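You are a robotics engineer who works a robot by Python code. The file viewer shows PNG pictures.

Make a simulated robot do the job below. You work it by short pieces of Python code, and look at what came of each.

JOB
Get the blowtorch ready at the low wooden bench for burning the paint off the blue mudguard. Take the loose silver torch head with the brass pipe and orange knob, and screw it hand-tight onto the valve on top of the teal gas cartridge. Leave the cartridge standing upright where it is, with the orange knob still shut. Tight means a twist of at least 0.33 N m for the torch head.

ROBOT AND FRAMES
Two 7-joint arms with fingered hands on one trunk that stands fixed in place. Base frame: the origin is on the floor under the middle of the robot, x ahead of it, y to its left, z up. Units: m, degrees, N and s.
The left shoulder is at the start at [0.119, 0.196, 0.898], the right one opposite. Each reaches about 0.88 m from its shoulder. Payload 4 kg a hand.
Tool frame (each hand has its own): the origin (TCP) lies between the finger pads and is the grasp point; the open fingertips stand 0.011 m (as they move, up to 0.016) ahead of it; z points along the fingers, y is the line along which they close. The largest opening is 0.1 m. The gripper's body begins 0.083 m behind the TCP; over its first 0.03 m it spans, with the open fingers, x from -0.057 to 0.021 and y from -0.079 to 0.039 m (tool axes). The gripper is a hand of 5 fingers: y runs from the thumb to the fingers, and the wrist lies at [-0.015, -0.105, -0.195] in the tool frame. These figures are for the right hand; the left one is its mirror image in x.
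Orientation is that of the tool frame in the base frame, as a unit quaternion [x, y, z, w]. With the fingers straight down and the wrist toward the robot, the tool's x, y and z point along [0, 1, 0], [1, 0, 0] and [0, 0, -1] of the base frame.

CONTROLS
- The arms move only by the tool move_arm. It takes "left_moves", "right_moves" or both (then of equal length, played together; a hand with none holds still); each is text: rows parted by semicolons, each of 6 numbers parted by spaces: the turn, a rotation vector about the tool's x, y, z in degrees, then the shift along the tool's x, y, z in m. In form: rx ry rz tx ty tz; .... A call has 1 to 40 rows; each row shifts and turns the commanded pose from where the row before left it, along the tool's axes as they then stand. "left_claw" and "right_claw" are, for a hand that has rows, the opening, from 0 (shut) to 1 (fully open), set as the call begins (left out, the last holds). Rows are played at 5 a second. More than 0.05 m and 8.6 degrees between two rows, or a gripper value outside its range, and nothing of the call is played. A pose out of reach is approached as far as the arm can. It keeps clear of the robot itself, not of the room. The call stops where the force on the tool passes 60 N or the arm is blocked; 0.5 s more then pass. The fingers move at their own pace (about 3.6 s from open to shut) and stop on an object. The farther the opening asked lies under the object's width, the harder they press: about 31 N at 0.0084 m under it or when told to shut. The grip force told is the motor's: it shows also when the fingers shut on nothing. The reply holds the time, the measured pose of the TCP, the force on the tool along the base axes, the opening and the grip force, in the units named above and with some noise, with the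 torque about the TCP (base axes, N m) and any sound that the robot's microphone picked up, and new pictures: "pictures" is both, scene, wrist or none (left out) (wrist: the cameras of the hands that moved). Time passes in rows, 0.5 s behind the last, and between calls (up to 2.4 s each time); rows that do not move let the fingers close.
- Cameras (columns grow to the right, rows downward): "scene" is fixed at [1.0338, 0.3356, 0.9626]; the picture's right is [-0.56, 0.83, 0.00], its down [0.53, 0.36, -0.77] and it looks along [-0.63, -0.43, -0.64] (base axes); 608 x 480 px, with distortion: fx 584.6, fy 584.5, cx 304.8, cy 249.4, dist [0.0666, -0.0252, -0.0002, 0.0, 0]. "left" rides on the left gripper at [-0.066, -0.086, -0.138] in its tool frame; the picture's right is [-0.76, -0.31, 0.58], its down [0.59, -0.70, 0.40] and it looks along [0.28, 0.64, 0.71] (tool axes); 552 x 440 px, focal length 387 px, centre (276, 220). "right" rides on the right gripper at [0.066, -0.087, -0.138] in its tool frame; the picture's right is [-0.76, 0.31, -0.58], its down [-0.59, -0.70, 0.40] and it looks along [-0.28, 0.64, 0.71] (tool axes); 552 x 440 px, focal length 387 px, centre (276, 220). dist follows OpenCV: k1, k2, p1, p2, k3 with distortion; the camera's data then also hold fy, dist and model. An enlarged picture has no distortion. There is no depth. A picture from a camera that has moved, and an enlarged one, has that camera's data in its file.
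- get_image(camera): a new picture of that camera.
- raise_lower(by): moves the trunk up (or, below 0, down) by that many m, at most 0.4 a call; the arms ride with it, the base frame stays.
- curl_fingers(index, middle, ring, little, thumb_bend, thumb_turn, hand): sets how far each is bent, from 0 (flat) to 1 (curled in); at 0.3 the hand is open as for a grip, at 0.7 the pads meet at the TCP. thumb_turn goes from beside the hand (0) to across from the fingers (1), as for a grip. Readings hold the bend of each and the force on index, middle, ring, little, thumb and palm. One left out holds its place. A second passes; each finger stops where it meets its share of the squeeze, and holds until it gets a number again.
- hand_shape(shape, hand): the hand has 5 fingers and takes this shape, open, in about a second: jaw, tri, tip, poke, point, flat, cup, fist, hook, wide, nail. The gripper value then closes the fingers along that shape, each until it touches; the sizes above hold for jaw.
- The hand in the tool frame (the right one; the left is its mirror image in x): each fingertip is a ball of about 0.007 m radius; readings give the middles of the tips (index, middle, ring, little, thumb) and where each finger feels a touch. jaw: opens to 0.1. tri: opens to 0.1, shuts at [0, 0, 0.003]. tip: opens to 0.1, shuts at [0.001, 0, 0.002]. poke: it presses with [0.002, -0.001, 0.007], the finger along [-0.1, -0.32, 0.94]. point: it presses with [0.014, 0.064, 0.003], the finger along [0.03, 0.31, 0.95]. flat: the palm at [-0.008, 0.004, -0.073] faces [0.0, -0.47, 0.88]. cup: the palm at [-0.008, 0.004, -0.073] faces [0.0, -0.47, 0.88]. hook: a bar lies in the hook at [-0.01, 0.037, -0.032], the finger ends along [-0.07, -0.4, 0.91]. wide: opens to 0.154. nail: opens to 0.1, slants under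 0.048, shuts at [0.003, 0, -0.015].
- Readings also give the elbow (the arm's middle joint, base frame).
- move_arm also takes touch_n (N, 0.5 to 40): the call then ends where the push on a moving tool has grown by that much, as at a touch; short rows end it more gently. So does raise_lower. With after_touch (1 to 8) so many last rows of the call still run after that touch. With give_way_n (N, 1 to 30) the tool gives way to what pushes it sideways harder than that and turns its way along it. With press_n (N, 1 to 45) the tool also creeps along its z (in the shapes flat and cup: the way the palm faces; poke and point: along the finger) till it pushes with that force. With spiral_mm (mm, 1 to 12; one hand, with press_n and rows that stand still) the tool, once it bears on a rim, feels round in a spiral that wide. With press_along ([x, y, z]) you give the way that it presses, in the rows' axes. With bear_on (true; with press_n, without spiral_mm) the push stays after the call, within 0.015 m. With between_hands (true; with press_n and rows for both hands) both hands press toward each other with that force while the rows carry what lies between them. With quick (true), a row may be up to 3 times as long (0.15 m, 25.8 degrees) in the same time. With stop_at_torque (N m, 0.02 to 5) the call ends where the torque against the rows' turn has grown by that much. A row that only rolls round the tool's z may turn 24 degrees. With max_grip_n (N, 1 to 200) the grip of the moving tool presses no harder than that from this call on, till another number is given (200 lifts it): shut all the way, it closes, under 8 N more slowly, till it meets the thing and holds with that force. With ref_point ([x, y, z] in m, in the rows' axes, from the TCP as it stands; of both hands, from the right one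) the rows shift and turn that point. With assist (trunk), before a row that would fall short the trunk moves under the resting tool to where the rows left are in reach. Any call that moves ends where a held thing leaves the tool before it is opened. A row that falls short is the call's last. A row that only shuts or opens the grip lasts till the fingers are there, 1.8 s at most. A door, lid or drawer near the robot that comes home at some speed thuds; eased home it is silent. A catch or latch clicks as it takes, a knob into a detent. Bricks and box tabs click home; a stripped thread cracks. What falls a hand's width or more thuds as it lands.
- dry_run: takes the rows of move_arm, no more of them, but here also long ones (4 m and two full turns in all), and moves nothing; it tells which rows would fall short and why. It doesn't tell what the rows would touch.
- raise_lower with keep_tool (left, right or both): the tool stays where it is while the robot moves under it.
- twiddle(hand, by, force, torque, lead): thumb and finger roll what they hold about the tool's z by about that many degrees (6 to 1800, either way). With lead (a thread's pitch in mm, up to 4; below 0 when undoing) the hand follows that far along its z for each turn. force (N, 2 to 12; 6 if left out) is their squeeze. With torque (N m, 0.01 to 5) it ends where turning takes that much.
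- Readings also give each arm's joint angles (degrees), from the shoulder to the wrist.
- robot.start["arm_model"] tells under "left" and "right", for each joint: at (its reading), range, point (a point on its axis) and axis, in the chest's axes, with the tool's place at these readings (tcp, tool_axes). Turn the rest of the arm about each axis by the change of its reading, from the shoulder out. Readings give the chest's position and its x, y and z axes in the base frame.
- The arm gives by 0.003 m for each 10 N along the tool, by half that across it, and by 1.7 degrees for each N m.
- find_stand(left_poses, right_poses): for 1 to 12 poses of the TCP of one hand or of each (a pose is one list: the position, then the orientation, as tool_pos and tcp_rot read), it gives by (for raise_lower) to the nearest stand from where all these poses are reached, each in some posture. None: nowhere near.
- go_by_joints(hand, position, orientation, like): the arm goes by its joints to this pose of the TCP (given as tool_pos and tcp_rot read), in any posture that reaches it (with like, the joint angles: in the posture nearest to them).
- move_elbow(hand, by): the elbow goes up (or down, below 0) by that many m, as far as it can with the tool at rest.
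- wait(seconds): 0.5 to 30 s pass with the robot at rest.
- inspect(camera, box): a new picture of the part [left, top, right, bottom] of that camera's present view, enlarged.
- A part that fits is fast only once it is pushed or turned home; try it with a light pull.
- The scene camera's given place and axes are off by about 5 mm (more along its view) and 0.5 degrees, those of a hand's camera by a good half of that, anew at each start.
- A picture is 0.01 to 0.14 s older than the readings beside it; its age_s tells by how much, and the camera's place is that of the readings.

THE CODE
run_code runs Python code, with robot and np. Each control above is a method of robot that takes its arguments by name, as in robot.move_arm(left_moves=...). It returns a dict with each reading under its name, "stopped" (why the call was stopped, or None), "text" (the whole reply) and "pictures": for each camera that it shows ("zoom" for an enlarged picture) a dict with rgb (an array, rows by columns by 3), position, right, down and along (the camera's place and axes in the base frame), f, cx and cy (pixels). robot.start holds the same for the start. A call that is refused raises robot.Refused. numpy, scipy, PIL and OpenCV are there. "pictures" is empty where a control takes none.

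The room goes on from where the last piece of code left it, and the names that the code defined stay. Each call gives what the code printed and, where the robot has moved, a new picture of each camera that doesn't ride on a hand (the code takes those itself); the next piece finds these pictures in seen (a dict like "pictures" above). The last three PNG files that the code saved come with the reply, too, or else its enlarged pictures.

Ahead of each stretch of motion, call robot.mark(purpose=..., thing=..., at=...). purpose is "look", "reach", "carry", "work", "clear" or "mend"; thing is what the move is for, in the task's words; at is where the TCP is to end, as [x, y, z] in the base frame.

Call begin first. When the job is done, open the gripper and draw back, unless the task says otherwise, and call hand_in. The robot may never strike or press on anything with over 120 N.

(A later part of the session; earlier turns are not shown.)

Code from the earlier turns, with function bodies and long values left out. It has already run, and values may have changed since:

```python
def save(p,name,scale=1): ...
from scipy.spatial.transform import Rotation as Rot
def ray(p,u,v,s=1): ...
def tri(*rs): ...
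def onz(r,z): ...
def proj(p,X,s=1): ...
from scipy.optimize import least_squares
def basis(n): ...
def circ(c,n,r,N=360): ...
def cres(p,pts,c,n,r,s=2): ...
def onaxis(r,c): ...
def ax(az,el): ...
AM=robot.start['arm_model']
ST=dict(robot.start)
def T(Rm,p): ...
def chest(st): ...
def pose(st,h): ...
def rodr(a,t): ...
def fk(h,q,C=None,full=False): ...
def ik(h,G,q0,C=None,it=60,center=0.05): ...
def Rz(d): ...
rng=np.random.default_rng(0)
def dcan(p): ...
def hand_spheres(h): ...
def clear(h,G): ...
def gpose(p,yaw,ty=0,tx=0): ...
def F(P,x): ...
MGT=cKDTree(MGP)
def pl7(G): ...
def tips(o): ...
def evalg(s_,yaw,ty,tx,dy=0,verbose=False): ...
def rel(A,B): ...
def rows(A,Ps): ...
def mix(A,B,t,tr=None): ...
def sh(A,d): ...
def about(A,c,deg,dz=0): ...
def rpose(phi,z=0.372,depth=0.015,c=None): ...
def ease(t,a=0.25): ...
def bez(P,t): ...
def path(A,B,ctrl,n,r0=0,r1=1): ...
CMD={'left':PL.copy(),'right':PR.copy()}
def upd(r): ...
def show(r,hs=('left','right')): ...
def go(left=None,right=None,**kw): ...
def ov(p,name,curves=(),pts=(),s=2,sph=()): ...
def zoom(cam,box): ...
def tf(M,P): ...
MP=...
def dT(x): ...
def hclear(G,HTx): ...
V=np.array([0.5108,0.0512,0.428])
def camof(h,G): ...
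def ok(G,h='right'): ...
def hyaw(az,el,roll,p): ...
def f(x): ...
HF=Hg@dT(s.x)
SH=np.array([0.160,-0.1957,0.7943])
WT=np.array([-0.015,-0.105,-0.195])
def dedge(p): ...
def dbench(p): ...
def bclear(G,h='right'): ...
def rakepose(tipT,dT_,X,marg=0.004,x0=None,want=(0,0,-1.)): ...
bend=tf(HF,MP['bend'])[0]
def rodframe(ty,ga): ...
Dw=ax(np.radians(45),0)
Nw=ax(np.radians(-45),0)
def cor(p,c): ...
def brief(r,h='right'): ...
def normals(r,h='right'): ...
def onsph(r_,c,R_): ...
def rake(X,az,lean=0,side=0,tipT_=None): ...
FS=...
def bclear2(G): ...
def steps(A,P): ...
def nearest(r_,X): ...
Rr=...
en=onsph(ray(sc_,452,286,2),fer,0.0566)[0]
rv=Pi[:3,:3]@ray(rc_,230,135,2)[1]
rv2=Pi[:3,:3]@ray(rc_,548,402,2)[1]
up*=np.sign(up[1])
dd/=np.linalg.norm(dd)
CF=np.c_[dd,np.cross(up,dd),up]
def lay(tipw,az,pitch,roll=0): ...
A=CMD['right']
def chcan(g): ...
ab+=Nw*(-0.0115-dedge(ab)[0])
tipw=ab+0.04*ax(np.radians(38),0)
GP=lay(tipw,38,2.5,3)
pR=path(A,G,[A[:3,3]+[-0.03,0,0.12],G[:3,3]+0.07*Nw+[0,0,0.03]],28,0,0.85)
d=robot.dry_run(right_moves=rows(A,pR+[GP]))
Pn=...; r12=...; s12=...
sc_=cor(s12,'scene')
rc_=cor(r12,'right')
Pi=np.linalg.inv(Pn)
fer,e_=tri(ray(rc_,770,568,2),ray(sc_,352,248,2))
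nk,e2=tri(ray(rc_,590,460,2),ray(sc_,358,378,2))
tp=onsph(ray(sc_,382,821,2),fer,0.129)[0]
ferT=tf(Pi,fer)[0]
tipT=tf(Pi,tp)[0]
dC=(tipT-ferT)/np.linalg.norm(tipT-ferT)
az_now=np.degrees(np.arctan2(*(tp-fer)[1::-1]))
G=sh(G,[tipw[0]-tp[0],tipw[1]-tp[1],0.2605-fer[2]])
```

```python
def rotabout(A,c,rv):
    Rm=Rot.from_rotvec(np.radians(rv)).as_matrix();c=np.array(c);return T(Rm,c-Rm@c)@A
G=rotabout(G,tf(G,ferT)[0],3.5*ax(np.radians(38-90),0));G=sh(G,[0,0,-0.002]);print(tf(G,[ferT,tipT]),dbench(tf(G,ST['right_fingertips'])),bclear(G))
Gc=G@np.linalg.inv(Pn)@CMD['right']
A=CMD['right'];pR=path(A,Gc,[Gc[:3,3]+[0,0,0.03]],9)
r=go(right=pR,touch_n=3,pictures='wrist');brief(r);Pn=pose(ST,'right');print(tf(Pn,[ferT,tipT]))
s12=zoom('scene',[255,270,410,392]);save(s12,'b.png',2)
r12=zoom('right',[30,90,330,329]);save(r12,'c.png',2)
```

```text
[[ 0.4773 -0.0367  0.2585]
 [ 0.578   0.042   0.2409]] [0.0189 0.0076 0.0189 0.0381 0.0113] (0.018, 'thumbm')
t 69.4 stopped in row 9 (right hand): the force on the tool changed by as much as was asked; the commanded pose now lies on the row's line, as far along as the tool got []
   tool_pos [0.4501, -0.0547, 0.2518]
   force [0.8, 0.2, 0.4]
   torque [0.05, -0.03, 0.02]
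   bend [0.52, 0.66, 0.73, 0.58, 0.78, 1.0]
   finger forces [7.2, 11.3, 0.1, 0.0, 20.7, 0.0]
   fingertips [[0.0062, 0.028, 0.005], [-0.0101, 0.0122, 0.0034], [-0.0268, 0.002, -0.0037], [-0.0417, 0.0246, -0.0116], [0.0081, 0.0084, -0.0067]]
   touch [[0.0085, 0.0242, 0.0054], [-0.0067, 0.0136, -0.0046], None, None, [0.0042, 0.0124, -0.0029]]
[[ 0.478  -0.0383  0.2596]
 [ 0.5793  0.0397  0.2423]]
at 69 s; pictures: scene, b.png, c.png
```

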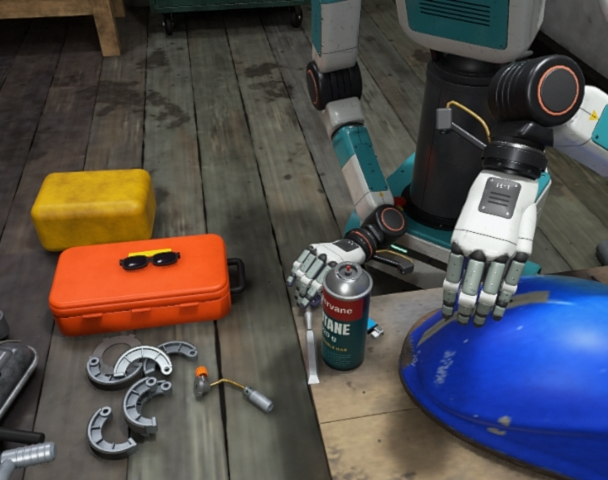

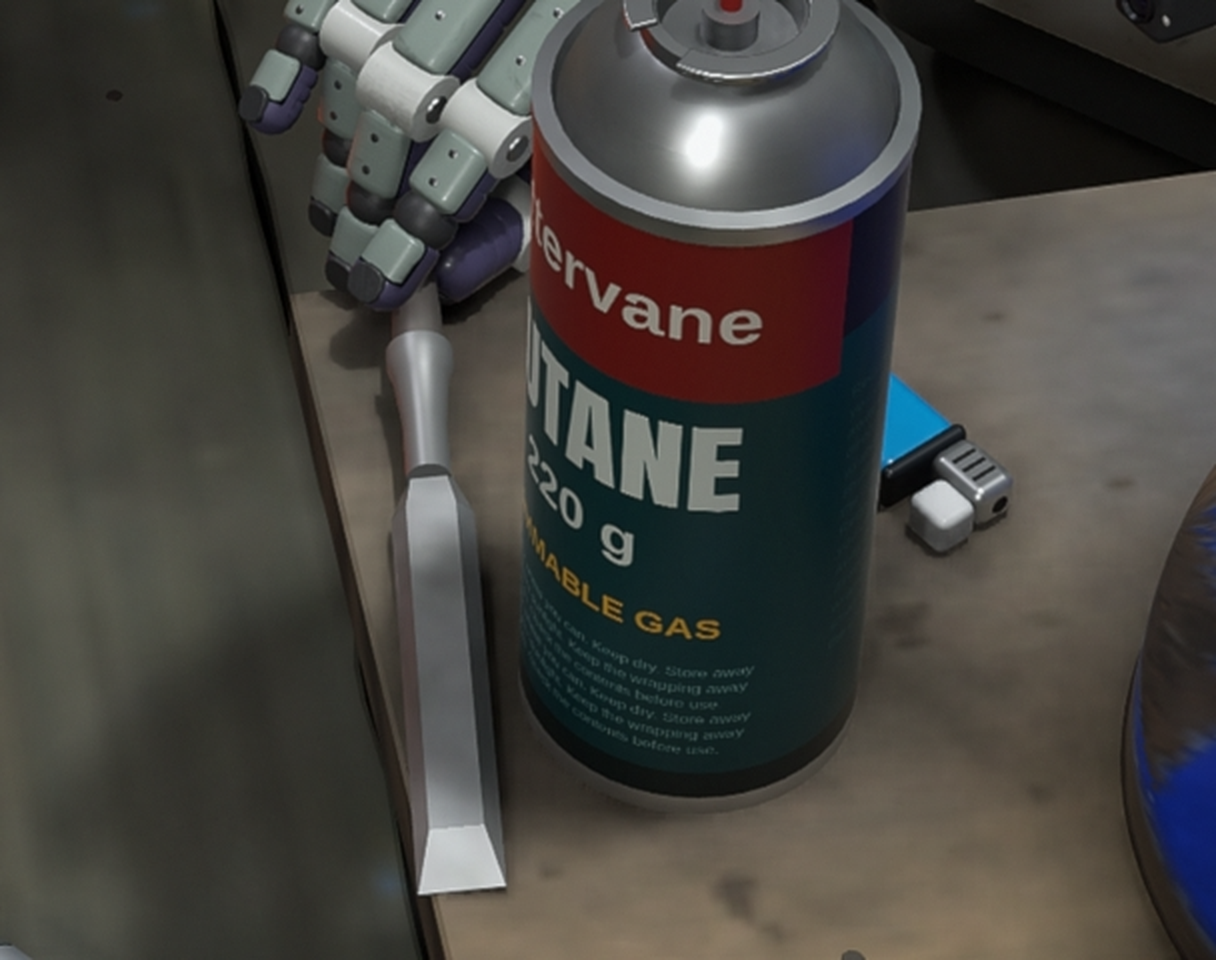

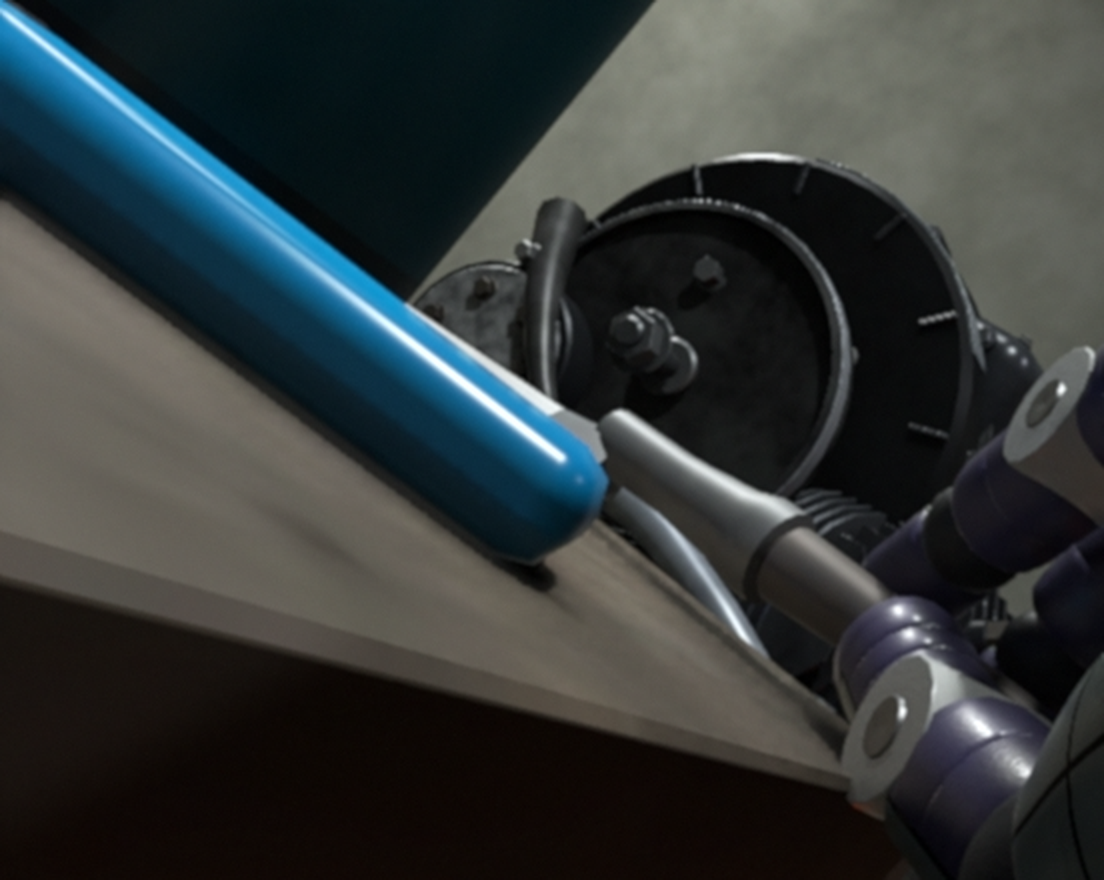

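```python
robot.mark(purpose='clear',thing='chisel',at=[float(x) for x in CMD['right'][:3,3]+[-0.05,-0.02,0]])
r=robot.curl_fingers(hand='right',index=0.36,middle=0.38,ring=0.38,little=0.4);upd(r);brief(r)
s12=zoom('scene',[255,270,410,392]);save(s12,'b.png',2)
r12=zoom('right',[100,130,400,369]);save(r12,'c.png',2)
```

```text
t 70.7 None []
   tool_pos [0.4497, -0.0539, 0.2511]
   force [-0.1, -0.2, 1.9]
   mean force [-0.37, -0.02, 1.21]
   torque [0.01, 0.03, 0.02]
   bend [0.44, 0.41, 0.48, 0.4, 0.81, 1.0]
   finger forces [0.0, 0.0, 0.0, 0.1, 2.2, 0.0]
   fingertips [[0.0065, 0.0405, 0.0048], [-0.0081, 0.0427, 0.0066], [-0.0272, 0.0344, 0.0029], [-0.042, 0.0449, -0.0156], [0.0078, 0.0086, -0.0067]]
   touch [None, None, None, None, [0.0098, -0.0118, -0.0133]]
at 71 s; pictures: scene, b.png, c.png
```

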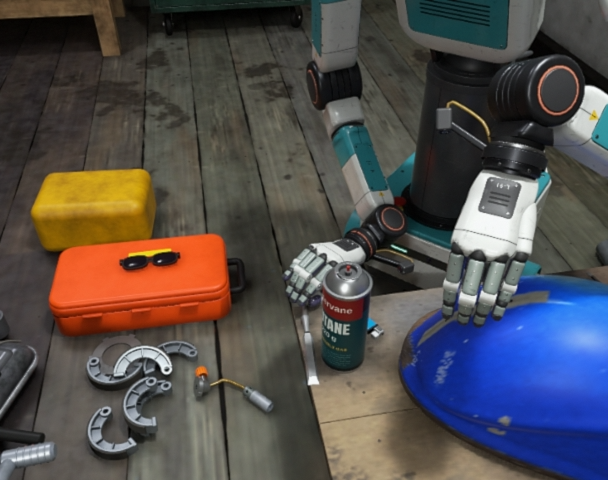

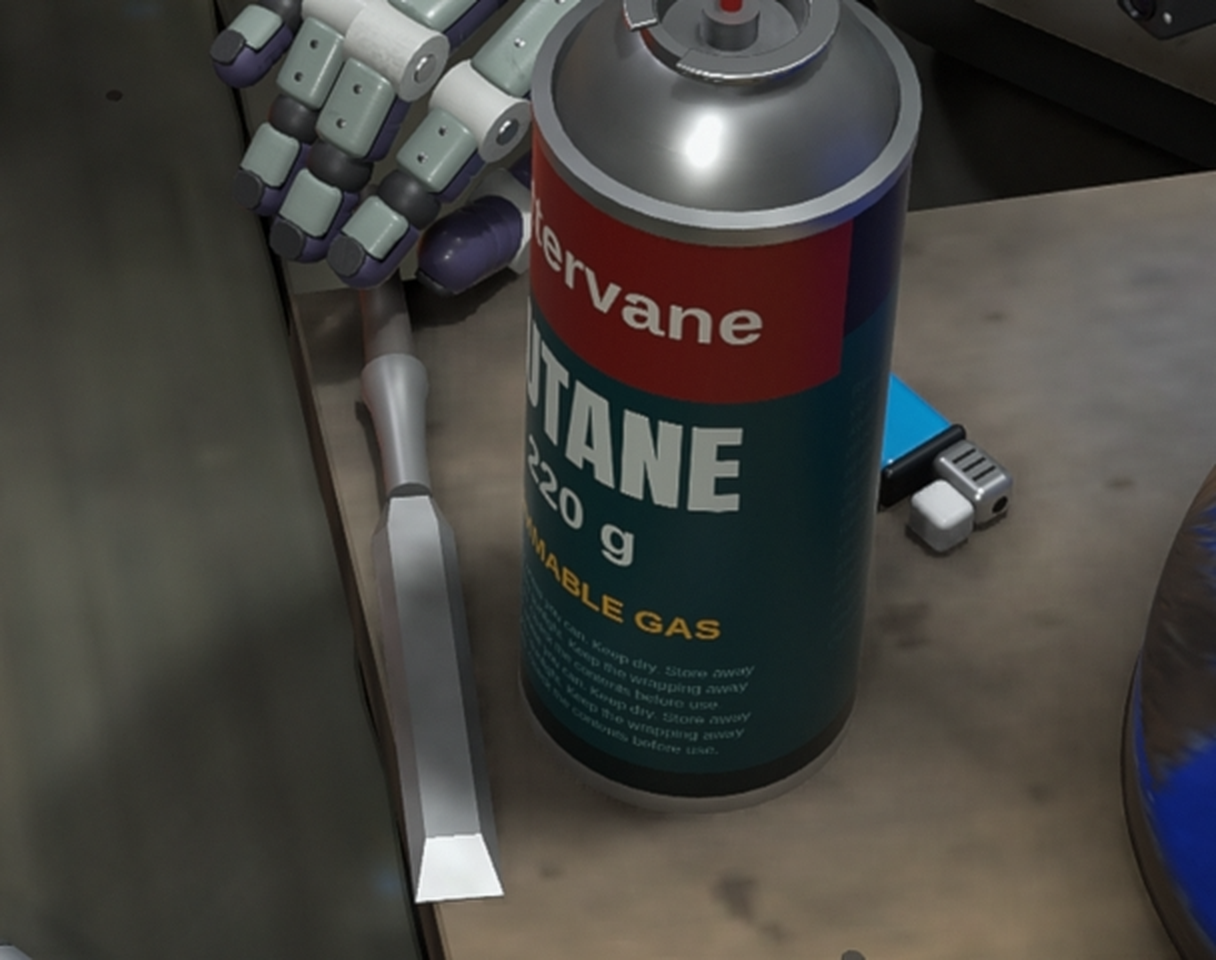

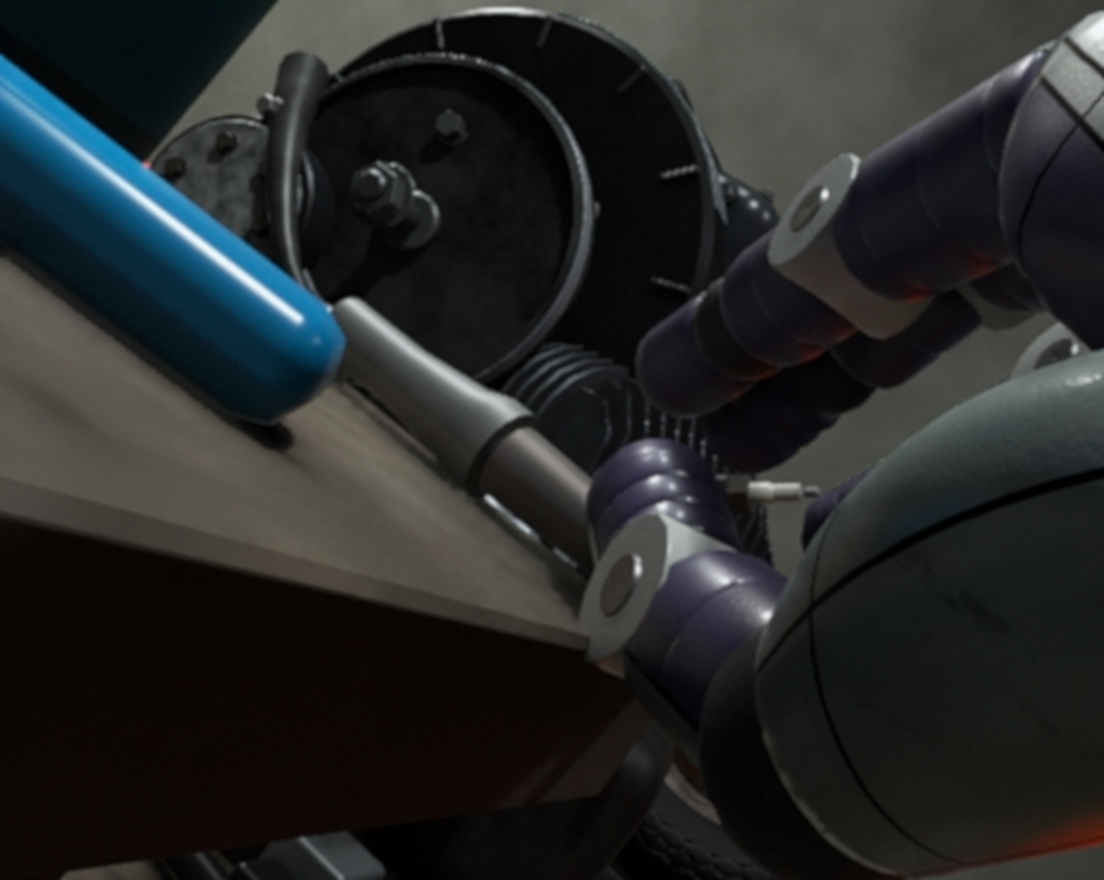

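```python
print('chisel tip',onz(ray(s12,459,898,2),0.251),'ferrule',onz(ray(s12,395,378,2),0.258))
s13=zoom('scene',[180,350,290,437]);save(s13,'b.png',2);Rfl=Rr
sc_=cor(s13,'scene')
Hg=about(HF,bend,-22);Hg=sh(Hg,np.r_[onz(ray(Rfl,22,197,2),0.011)[:2]-bend[:2],0])
ov(sc_,'b.png',[circ(Hg[:3,3],Hg[:3,2],0.0194)],pts=[tf(Hg,MP[k])[0] for k in MP])
```

```text
chisel tip [0.5799 0.0411 0.251 ] ferrule [ 0.4807 -0.0414  0.258 ]
at 71 s; pictures: b.png
```

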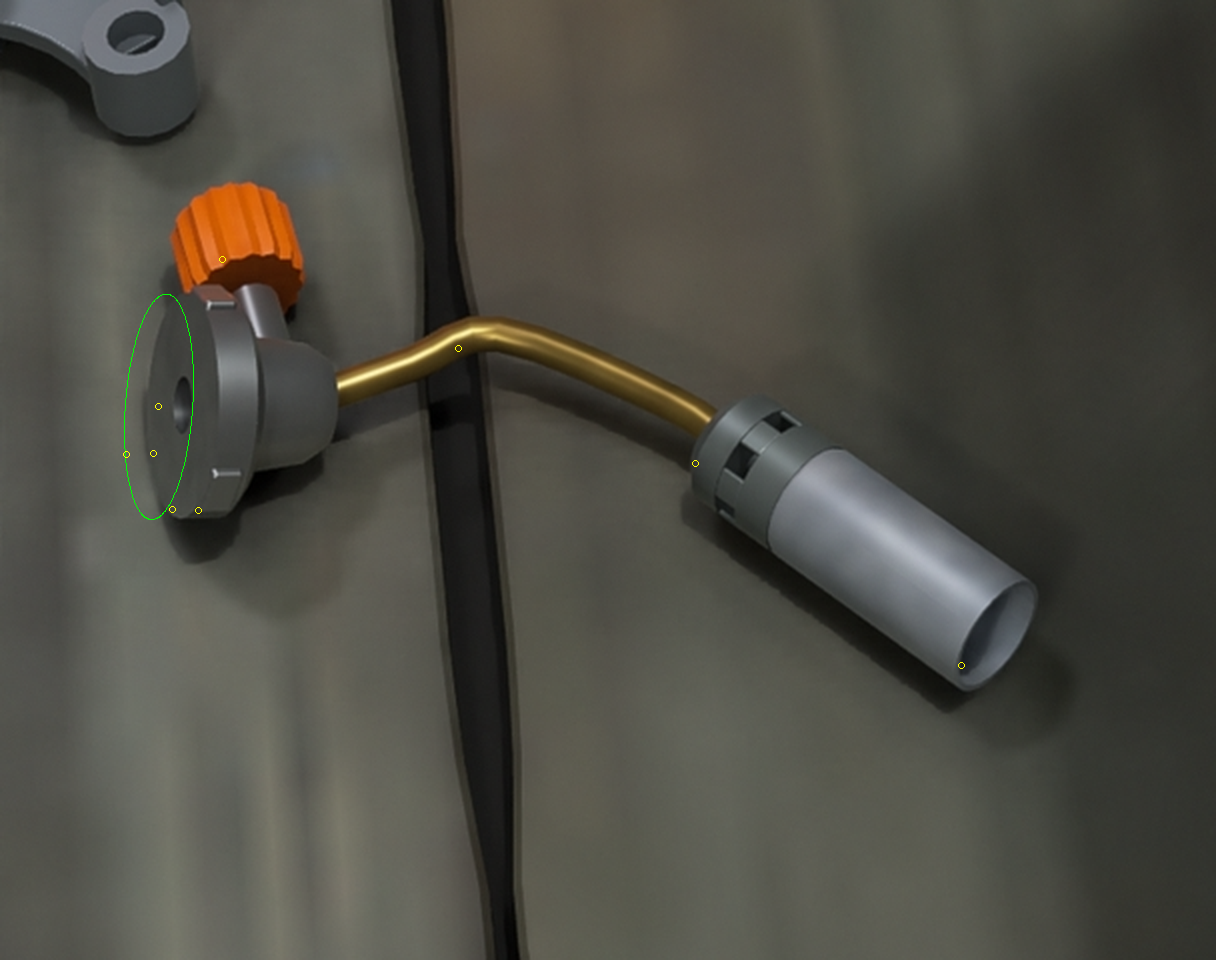

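```python
obs=[(sc_,'hole',(182,406)),(sc_,'knob',(238,255)),(sc_,'bend',(480,333)),(sc_,'root',(727,440)),(sc_,'tip',(998,636)),(Rfl,'bend',(22,197)),(Rfl,'root',(178,139)),(Rfl,'tip',(337,123)),(Rfl,'hole',(8,373))]
def f(x):
    Hh=Hg@dT(x[:6]);c=Hh[:3,3];n=Hh[:3,2];s_=dict(sc_);s_['position']=sc_['position']+x[6]*sc_['right']+x[7]*sc_['down']
    return np.r_[np.concatenate([(proj(s_ if p is sc_ else p,tf(Hh,MP[k]),2)[0]-q)*(1 if p is sc_ else 2) for p,k,q in obs]),2*cres(s_,[(190,289),(160,330),(146,410),(152,480),(175,517),(205,490),(217,420),(214,340)],c,n,0.0194),3000*(circ(c+n*0.007,n,0.0194)[:,2].min()),3000*(tf(Hh,MP['tip'])[0,2]-0.011),x[6:]*500]
s=least_squares(f,np.zeros(8));HF=Hg@dT(s.x[:6]);print(HF,s.x[6:],s.fun.round(1))
for k in MP: print(k,tf(HF,MP[k])[0])
fb0,fb1=tf(HF,[MP['root'],MP['tip']]);fd=(fb1-fb0)/np.linalg.norm(fb1-fb0);baz=np.degrees(np.arctan2(fd[1],fd[0]));print(baz)
p=fb0+0.034*fd;p[2]=0.0122;GF=gpose(p,baz-90+9,-3,0);print(GF,bclear2(GF),np.linalg.norm(tf(GF,WT)[0]-SH))
HT2=np.linalg.inv(HF)@GF;print(HT2,'wrist in head',tf(HT2,WT),'cam',tf(HT2,[0.066,-0.087,-0.138]))
rg=np.array(AM['right']['range'])
for psi in range(-150,151,30):
    G=T(Rz(psi),V)@HT2; sols=[]
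    for k in range(10):
        q,e_=ik('right',G,rng.uniform(rg[:,0],rg[:,1]),center=0.3)
        if e_<1e-3:
            mg=np.minimum(q-rg[:,0],rg[:,1]-q).min()
            if not any(np.abs(q-s_[1]).max()<40 for s_ in sols): sols.append((mg,q))
    print(psi,'wrist',tf(G,WT)[0],clear('right',G))
    for mg,q in sorted(sols,key=lambda t:-t[0])[:3]: print('    ',round(mg),q.round(),fk('right',q,None,True)[1][3].round(2))
def lpose(phi,z=0.372,depth=0.013,pitch=0):
    zz=ax(np.radians(phi),0);x=np.array([0,0,-1.]);G=T(np.c_[x,np.cross(zz,x),zz],np.array([V[0],V[1],z])+zz*depth);return G
for phi in (-70,-55,-40,-25,-10):
    G=lpose(phi);q,e_=ik('left',G,[10,20,-20,100,0,-40,100],center=0.3);print('L',phi,tf(G,[0.015,-0.105,-0.195])[0],clear('left',G),min(round(MGT.query(tf(G,p*[-1,1,1]+[0,0.02,0])[0])[0]-r_,3) for p,r_ in FS),q.round(),round(e_,3))
```

```text
[[ 0.5286  0.4183 -0.7387  0.5719]
 [ 0.8297 -0.0704  0.5538 -0.239 ]
 [ 0.1797 -0.9056 -0.3842  0.0219]
 [ 0.      0.      0.      1.    ]] [-0.0024  0.0026] [ 0.5 -2.4 -0.6  1.4 -1.2  3.1 -4.4  1.7  1.2 -4.5 15.  -2.  -5.3  2.9 -7.5  0.6 -6.7 -2.1 -4.8  3.4 -1.2 -2.9 -1.3 -2.9  2.5  2.   3.8  3.5 -1.2  1.3]
hole [ 0.5719 -0.239   0.0219]
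lA0 [ 0.5742 -0.2476  0.0036]
lA1 [ 0.5704 -0.2449  0.002 ]
lB0 [ 0.5843 -0.2239  0.0181]
lB1 [ 0.581  -0.2211  0.0162]
knob [ 0.5375 -0.2583  0.0132]
bend [ 0.5258 -0.2111  0.0119]
tip [ 0.5233 -0.0959  0.0122]
root [ 0.5185 -0.1609  0.0109]
85.75479482665337
[[-0.0828  0.9966 -0.0043  0.521 ]
 [ 0.9952  0.0829  0.0522 -0.127 ]
 [ 0.0523  0.     -0.9986  0.0122]
 [ 0.      0.      0.      1.    ]] (0.048, 'wrist') 0.6433937569323153
[[ 0.7913  0.5955 -0.1384  0.0643]
 [-0.152   0.411   0.8989 -0.0204]
 [ 0.5922 -0.6902  0.4158  0.1033]
 [ 0.      0.      0.      1.    ]] wrist in head [[ 0.0169 -0.2365  0.0858]] cam [[ 0.0838 -0.1902  0.145 ]]
-150 wrist [0.3779 0.2476 0.5138] ((0.077, 'palm2'), (0.052, 'wrist'))
-120 wrist [0.2975 0.1548 0.5138] ((0.077, 'palm2'), (0.106, 'wrist'))
     8 [  13.  -15.  -53.  100. -107.  -93. -138.] [ 0.09 -0.08  0.48]
     8 [ 13. -15. -53. 100.  73.  92.  42.] [ 0.09 -0.08  0.48]
-90 wrist [0.2743 0.0343 0.5138] ((0.077, 'palm2'), (0.183, 'wrist'))
     23 [  16.    9.  -57.  121.  -85.  -72. -145.] [ 0.1  -0.23  0.46]
     23 [  5.   1. -48. 121.  88.  59.  35.] [ 0.05 -0.18  0.47]
-60 wrist [ 0.3144 -0.0817  0.5138] ((0.077, 'palm2'), (0.226, 'palm2'))
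     15 [ 21.  30. -50. 129. 121.  45.  34.] [ 0.14 -0.35  0.49]
     15 [  53.   41.  -86.  129.  -57.  -71. -128.] [ 0.28 -0.4   0.54]
     13 [ -5. -10. -17. 129.  17. -16. 109.] [-0.   -0.13  0.5 ]
-30 wrist [ 0.4072 -0.1621  0.5138] ((0.077, 'palm2'), (0.247, 'palm2'))
     22 [ 58.  51. -77. 122. 120.  25.  67.] [ 0.28 -0.45  0.59]
     22 [  66.   52.  -86.  122.  -62.  -30. -107.] [ 0.31 -0.45  0.61]
     22 [ 18.  23. -23. 122.  57. -22. 104.] [ 0.13 -0.32  0.47]
0 wrist [ 0.5277 -0.1853  0.5138] ((0.077, 'palm2'), (0.247, 'palm2'))
     42 [  46.   35.  -41.  102.  -64.   36. -116.] [ 0.27 -0.38  0.52]
     40 [ 35.  17. -17. 102.  94. -58.  72.] [ 0.23 -0.29  0.47]
     32 [  99.   44. -115.  102. -130.  -29.  -24.] [ 0.41 -0.42  0.7 ]
30 wrist [ 0.6437 -0.1452  0.5138] ((0.077, 'palm2'), (0.231, 'palm2'))
     39 [  61.   19.  -39.   75.  -62.   76. -123.] [ 0.36 -0.29  0.53]
60 wrist [ 0.7241 -0.0524  0.5138] ((0.077, 'palm2'), (0.201, 'palm2'))
     13 [  86.    3.  -70.   36.  -41.  102. -144.] [ 0.46 -0.19  0.62]
     9 [  81.    1.  -53.   36.  123. -106.   39.] [ 0.45 -0.18  0.6 ]
90 wrist [0.7473 0.0681 0.5138] ((0.077, 'palm2'), (0.16, 'palm2'))
120 wrist [0.7072 0.1841 0.5138] ((0.077, 'palm2'), (0.117, 'palm2'))
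150 wrist [0.6144 0.2645 0.5138] ((0.077, 'palm2'), (0.089, 'palm2'))
L -70 [0.3499 0.1863 0.357 ] ((0.007, 'palm2'), (-0.043, 'wrist')) 0.037 [ 14.  28. -33.  98.  21.  19.  85.] 0.0
L -55 [0.3204 0.1401 0.357 ] ((0.006, 'palm2'), (-0.003, 'wrist')) 0.026 [  4.  10. -19. 100.  12.  16.  79.] 0.0
L -40 [0.3039 0.0878 0.357 ] ((0.006, 'palm2'), (0.028, 'palm2')) 0.022 [ -0.  -2. -16.  99.  28.  22.  54.] 0.0
L -25 [0.3015 0.033  0.357 ] ((0.007, 'palm2'), (0.04, 'palm2')) 0.025 [  6.   3. -32.  96.  66.  47.  20.] 0.0
L -10 [ 0.3133 -0.0206  0.357 ] ((0.007, 'palm2'), (0.055, 'palm2')) 0.034 [ 13.   1. -40.  89.  75.  69.  14.] 0.0
at 71 s; pictures: none, as the robot has not moved
```

```python
A=CMD['right'];B=sh(A,[-0.03,0.0,0.04]);p1=path(A,B,[A[:3,3]+[-0.018,0.004,0.012]],6)
G=sh(GF,[0.004,-0.012,0.05])
p2=path(B,G,[B[:3,3]+[0.02,-0.2,0.03],G[:3,3]+[0.02,-0.16,0.12]],24,0.15,0.9)
tipsO=np.array(ST['right_fingertips']);tipsO[4]=[0,-0.035,0.003]
chis=np.array([0.58,0.041,0.255])-np.outer(np.linspace(0,0.185,20),ax(np.radians(40),0))
def dchis(g,h='right'): return round(min(np.linalg.norm(chis-tf(g,p)[0],axis=1).min()-r_-0.006 for p,r_ in FS+[(p,r_) for n,p,r_ in hand_spheres(h)]+[(p,0.009) for p in tipsO]),3)
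print(steps(B,p2))
for g in p2[1::2]: print(g[:3,3],tf(g,WT)[0],camof('right',g)['position'],bclear2(g),dchis(g))
chain=[GF,sh(GF,[0,-0.03,0.1]),T(Rz(20),[0.50,-0.15,0.28])@HT2,T(Rz(50),V+[0,0,0.025])@HT2]+[T(Rz(psi),V)@HT2 for psi in (50,25,0,-25,-45,-60,-75)]
print(robot.dry_run(right_moves=rows(A,[B]+p2+chain))['text'])
```

```text
4.1
[ 0.4213 -0.0657  0.2933] [ 0.2031 -0.0446  0.3284] [0.2711 0.0257 0.3072] (0.031, 'chisel') 0.025
[ 0.4259 -0.0966  0.2958] [ 0.2077 -0.0755  0.3309] [ 0.2757 -0.0052  0.3097] (0.034, 'chisel') 0.022
[ 0.4362 -0.1415  0.2935] [ 0.2187 -0.1217  0.3332] [ 0.2859 -0.051   0.3107] (0.053, 'chisel') 0.051
[ 0.4519 -0.1843  0.2816] [ 0.2413 -0.1729  0.3507] [ 0.3023 -0.0996  0.3206] (0.076, 'chisel') 0.09
[ 0.4696 -0.2145  0.261 ] [ 0.27   -0.2118  0.3581] [ 0.3239 -0.1358  0.3214] (0.102, 'chisel') 0.113
[ 0.4876 -0.2319  0.2332] [ 0.303  -0.2377  0.3565] [ 0.3488 -0.1593  0.3143] (0.123, 'chisel') 0.116
[ 0.504  -0.2358  0.2   ] [ 0.3383 -0.25    0.3469] [ 0.3752 -0.1695  0.3003] (0.127, 'cam') 0.101
[ 0.5173 -0.2261  0.1627] [ 0.3736 -0.2483  0.3304] [ 0.401  -0.1659  0.2808] (0.102, 'cam') 0.079
[ 0.5256 -0.2022  0.123 ] [ 0.4069 -0.2319  0.3082] [ 0.4245 -0.1478  0.2568] (0.069, 'cam') 0.05
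[ 0.5275 -0.1712  0.0891] [ 0.425  -0.205   0.2831] [ 0.4366 -0.1202  0.2313] (0.039, 'cam') 0.021
[ 0.526  -0.1477  0.0689] [ 0.4235 -0.1815  0.2628] [ 0.4351 -0.0967  0.211 ] (0.024, 'cam') 0.016
[ 0.525  -0.139   0.0622] [ 0.4225 -0.1728  0.2561] [ 0.4341 -0.088   0.2044] (0.022, 'cam') 0.019
every row is in reach
right fingertips at the last pose, as now bent (base frame): [[0.534, -0.038, 0.508], [0.535, -0.027, 0.5], [0.527, -0.009, 0.493], [0.516, -0.008, 0.468], [0.508, -0.029, 0.526]]
at 71 s; pictures: scene
```

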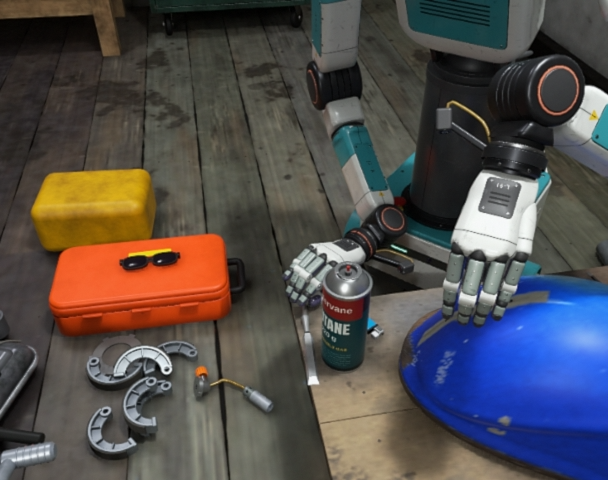

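```python
A=CMD['right'];B=sh(A,[-0.03,0.0,0.055]);p1=path(A,B,[A[:3,3]+[-0.018,0.004,0.012]],6)
G=sh(GF,[0.002,-0.028,0.042])
p2=path(B,G,[B[:3,3]+[0.02,-0.2,0.02],G[:3,3]+[0.02,-0.14,0.10]],20,0.15,0.9)
print(steps(B,p2),min(bclear2(g) for g in p2),min(dchis(g) for g in p2))
r=go(right=p1);brief(r)
robot.mark(purpose='mend',thing='torch head (picking it up from the floor)',at=[float(x) for x in GF[:3,3]])
r=go(right=p2,right_claw=0.46,max_grip_n=19,pictures='wrist');brief(r);print(r['right_joint angles'],r['right_opening']);Pn=pose(ST,'right')
cu=[circ(fb1,fd,0.011),circ(fb0+fd*0.003,fd,0.011),circ(fb0+fd*0.022,fd,0.011)]
r14=zoom('right',[60,200,361,440]);ov(cor(r14,'right'),'c.png',cu)
s14=zoom('scene',[170,290,360,440]);ov(cor(s14,'scene'),'b.png',cu,sph=[(p,0.007) for p in tf(Pn,ST['right_fingertips'])])
```

```text
4.9 (0.037, 'cam') 0.026
t 72.2 None []
   tool_pos [0.4195, -0.0556, 0.3065]
   force [-0.5, 0.2, 0.2]
   torque [0.0, 0.02, 0.0]
   bend [0.36, 0.38, 0.38, 0.4, 0.83, 1.0]
   finger forces [0.1, 0.0, 0.1, 0.0, 0.1, 0.0]
   fingertips [[0.0058, 0.0486, 0.0022], [-0.0111, 0.0467, 0.0036], [-0.0281, 0.0488, -0.0001], [-0.042, 0.0449, -0.0156], [0.0088, 0.0096, -0.0057]]
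t 76.5 None []
   tool_pos [0.5237, -0.1535, 0.053]
   force [-0.1, -0.7, -0.1]
   torque [0.01, -0.02, 0.02]
   bend [0.51, 0.52, 0.52, 0.52, 0.52, 1.0]
   finger forces [0.1, 0.1, 0.0, 0.1, 0.0, 0.0]
   fingertips [[0.0058, 0.0299, 0.0041], [-0.011, 0.0307, 0.0045], [-0.0275, 0.0309, -0.0004], [-0.0433, 0.0317, -0.0119], [-0.0001, -0.0315, 0.0028]]
[39.1, 23.4, -57.5, 58.6, -20.6, -22.4, 76.3] 0.0463
at 77 s; pictures: scene, c.png, b.png
```

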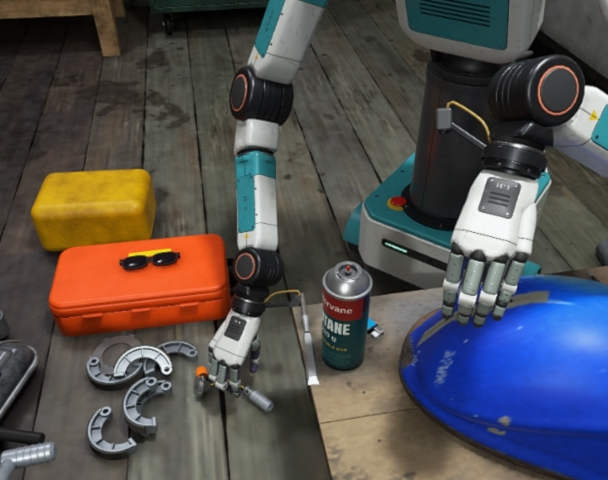

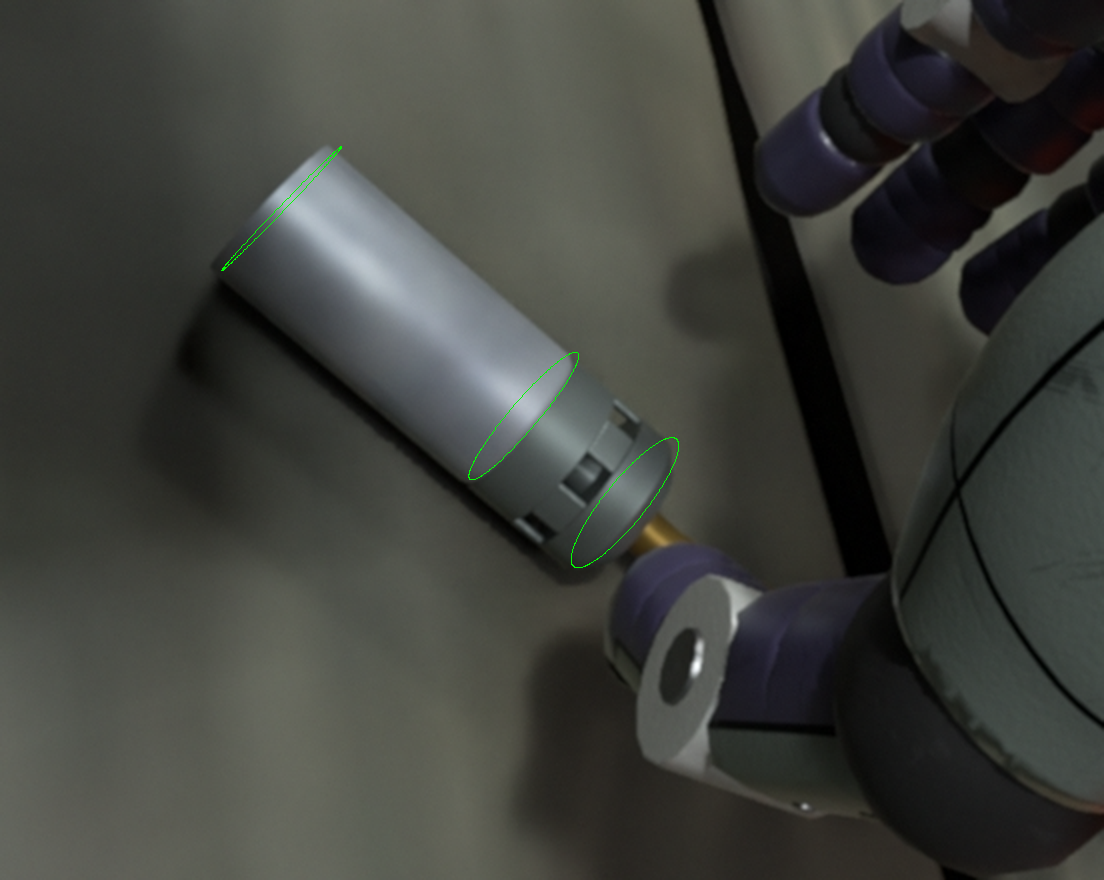

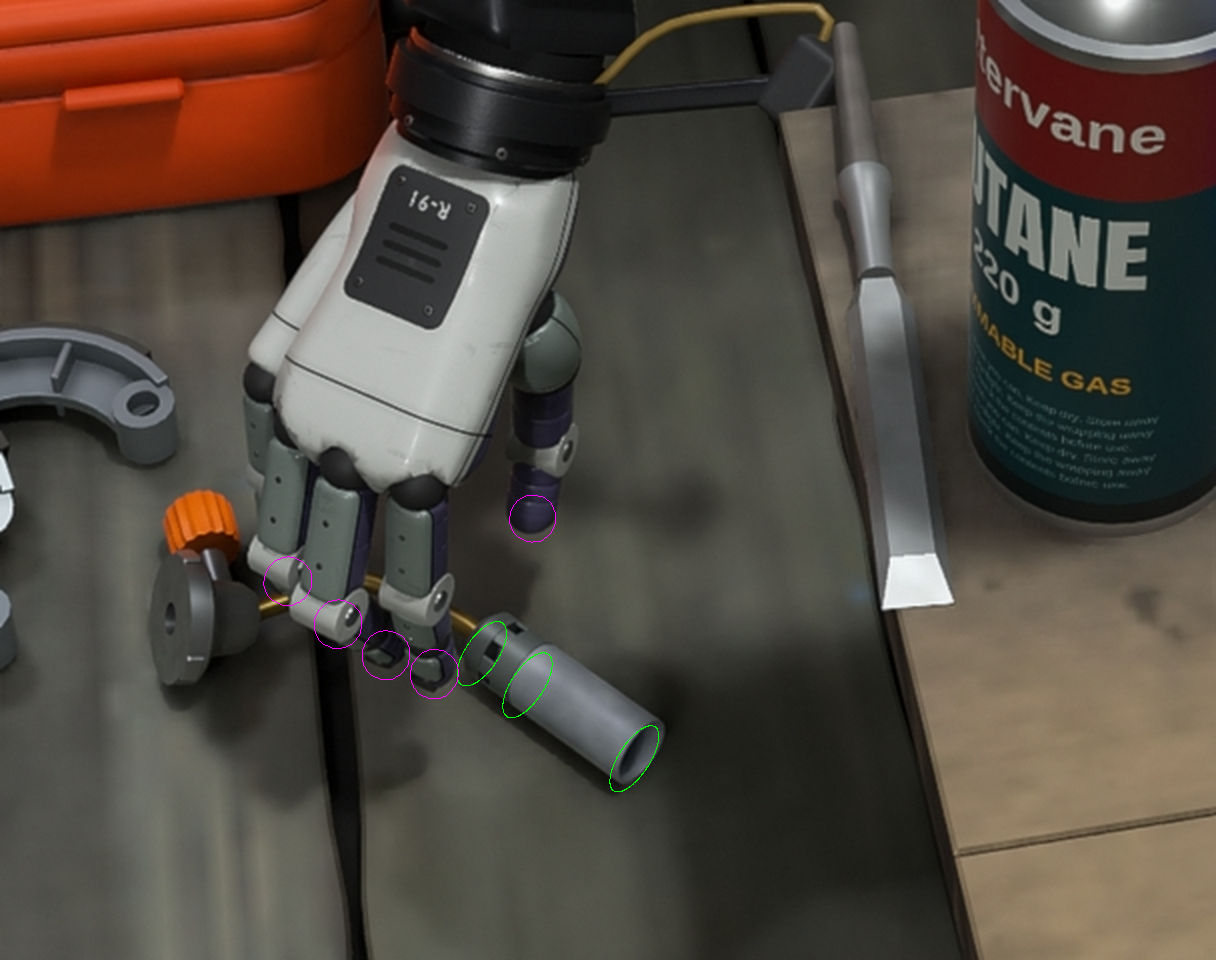

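```python
GF[:3,3]+=[-0.001,0,0]
A=CMD['right'];B=sh(GF,[0,0,0.005])
pR=path(A,B,[B[:3,3]+[0,-0.002,0.02]],7)+[sh(B,[0,0,-0.0012*k]) for k in range(1,8)]
print(min(bclear2(g) for g in pR),min(dchis(g) for g in pR))
r=go(right=pR,touch_n=2.5);brief(r);Pn=pose(ST,'right');print(tf(Pn,ST['right_fingertips']),tf(np.linalg.inv(Pn),[fb0,fb0+0.034*fd,fb1]))
r14=zoom('right',[120,170,421,410]);save(r14,'c.png',2)
s14=zoom('scene',[170,310,335,440]);save(s14,'b.png',2)
```

```text
(0.034, 'cam2') 0.032
t 80.2 stopped in row 13 (right hand): the force on the tool changed by as much as was asked; the commanded pose now lies on the row's line, as far along as the tool got []
   tool_pos [0.5218, -0.1248, 0.0116]
   force [0.1, 0.2, 2.5]
   torque [-0.03, -0.06, 0.0]
   bend [0.51, 0.52, 0.52, 0.52, 0.51, 1.0]
   finger forces [0.0, 3.0, 0.0, 0.0, 0.7, 0.0]
   fingertips [[0.0058, 0.0299, 0.0041], [-0.011, 0.0307, 0.0045], [-0.0275, 0.0309, -0.0004], [-0.0433, 0.0317, -0.0119], [-0.0009, -0.031, 0.0036]]
   touch [None, [-0.015, 0.0324, 0.0113], None, None, [0.0031, -0.0342, 0.012]]
[[ 0.5511 -0.1164  0.0078]
 [ 0.5533 -0.133   0.0066]
 [ 0.5549 -0.1497  0.0107]
 [ 0.557  -0.1659  0.0215]
 [ 0.491  -0.1281  0.0079]] [[-0.0357 -0.0062 -0.0011]
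 [-0.0021 -0.0009 -0.0001]
 [ 0.0287  0.0039  0.0008]]
at 80 s; pictures: scene, c.png, b.png
```

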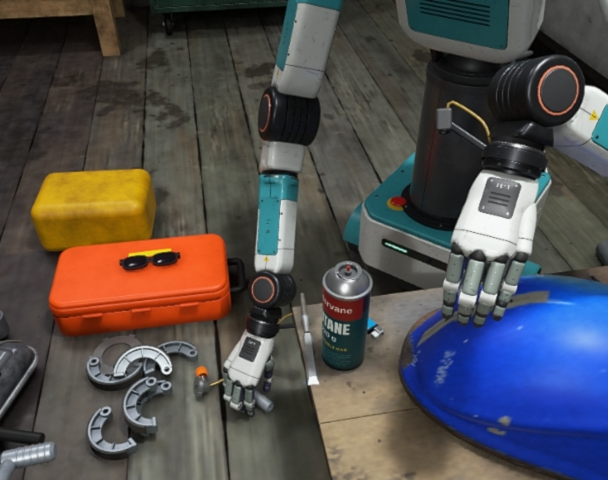

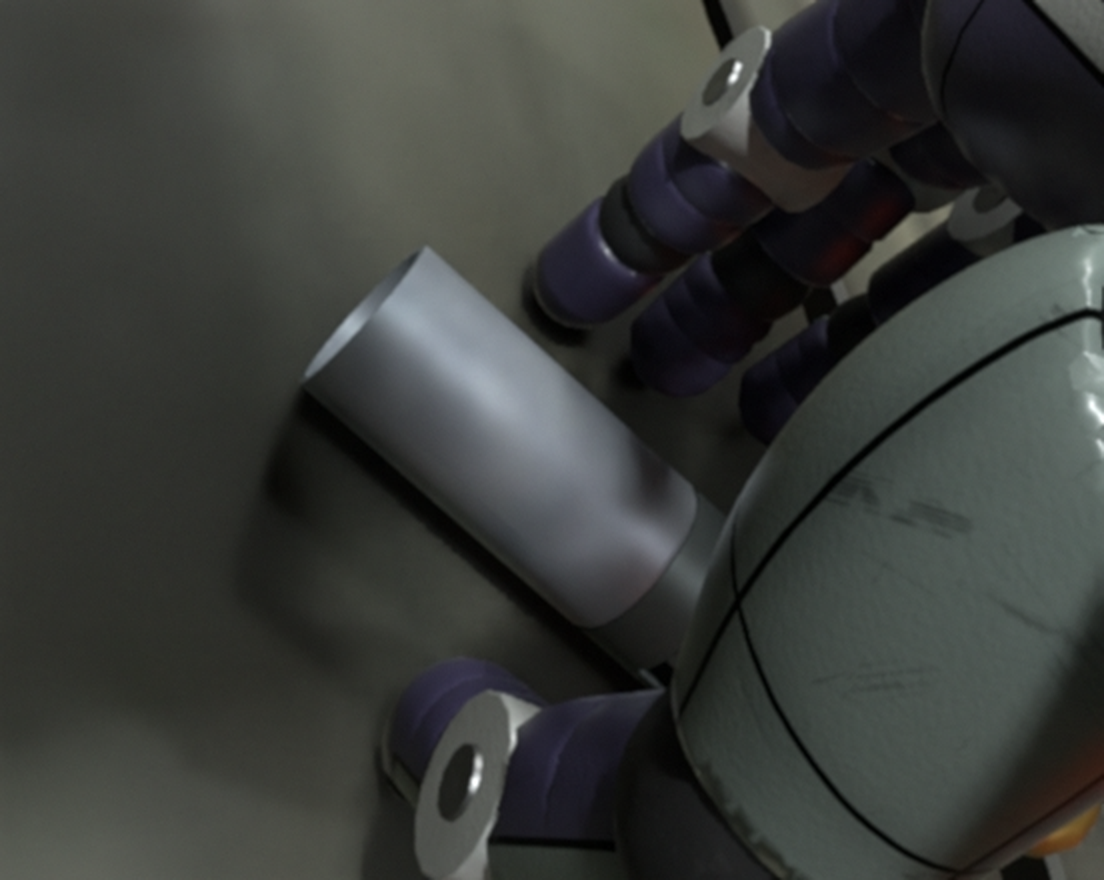

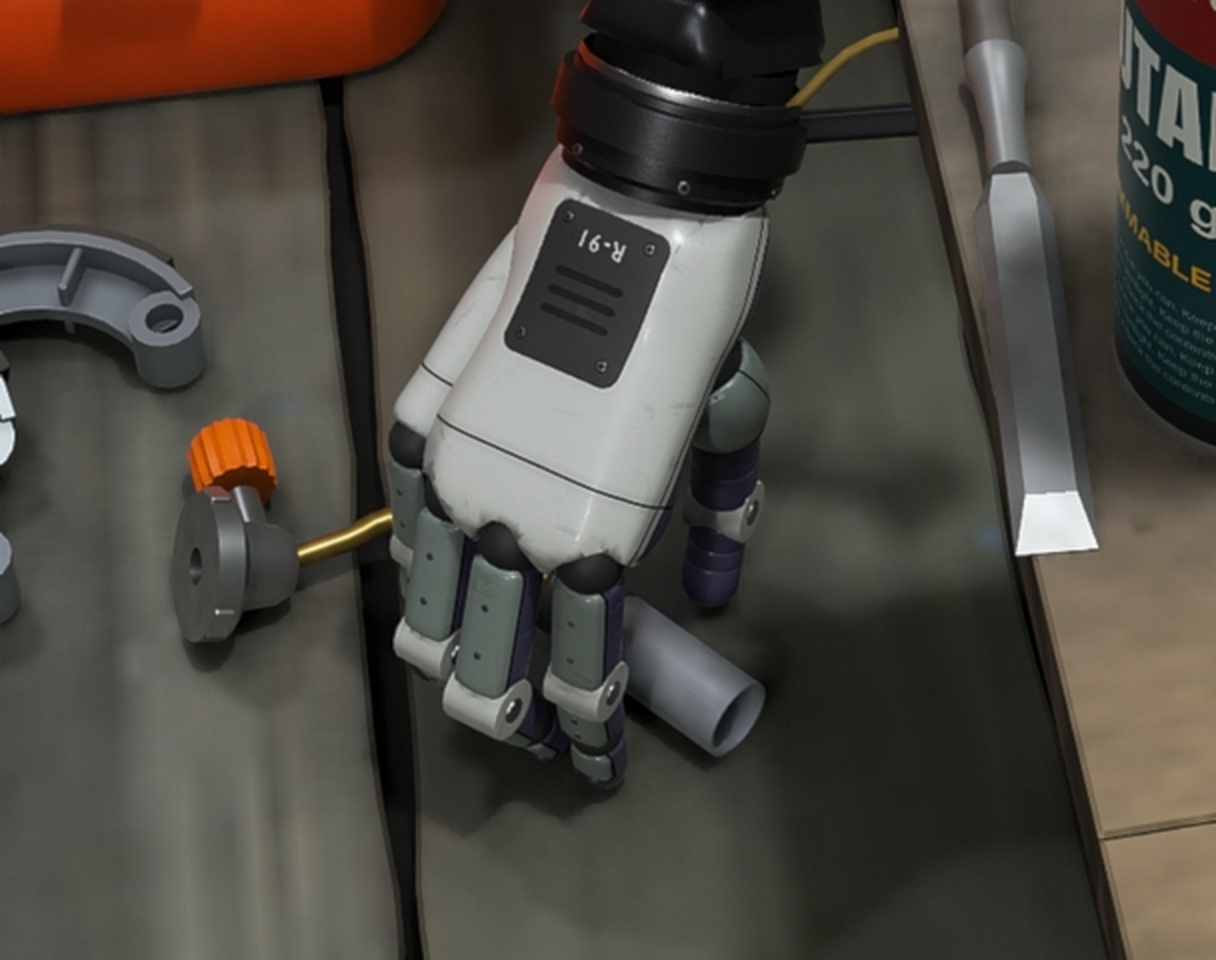

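```python
A=sh(CMD['right'],[0,-0.001,0.0007])
r=go(right=[A]*9,right_claw=0,max_grip_n=19);brief(r);normals(r);Pn=pose(ST,'right')
r15=zoom('right',[120,170,421,410]);save(r15,'c.png',2)
s15=zoom('scene',[170,310,335,440]);save(s15,'b.png',2)
```

```text
t 82.5 None []
   tool_pos [0.5211, -0.1271, 0.0138]
   force [0.4, -1.1, 1.7]
   mean force [0.04, 0.04, 0.39]
   torque [0.03, 0.07, 0.0]
   bend [0.66, 0.68, 0.7, 0.7, 0.62, 1.0]
   finger forces [12.5, 5.1, 3.2, 0.1, 20.8, 0.0]
   fingertips [[0.0065, 0.0117, 0.003], [-0.0104, 0.0103, 0.0041], [-0.0269, 0.0081, -0.0001], [-0.0434, 0.0071, -0.0125], [0.0008, -0.0187, 0.0037]]
   touch [[0.0081, 0.0076, 0.0036], [-0.0091, 0.0046, 0.0031], [-0.027, 0.0033, -0.0001], None, [0.0, -0.0152, 0.0038]]
   n 0 [ 0.36 -0.92  0.14] 0.0044
   n 1 [ 0.22 -0.96 -0.17] 0.0059
   n 2 [-0.02 -1.    0.  ] 0.0048
   n 4 [-0.22  0.97  0.03] 0.0036
at 82 s; pictures: scene, c.png, b.png
```

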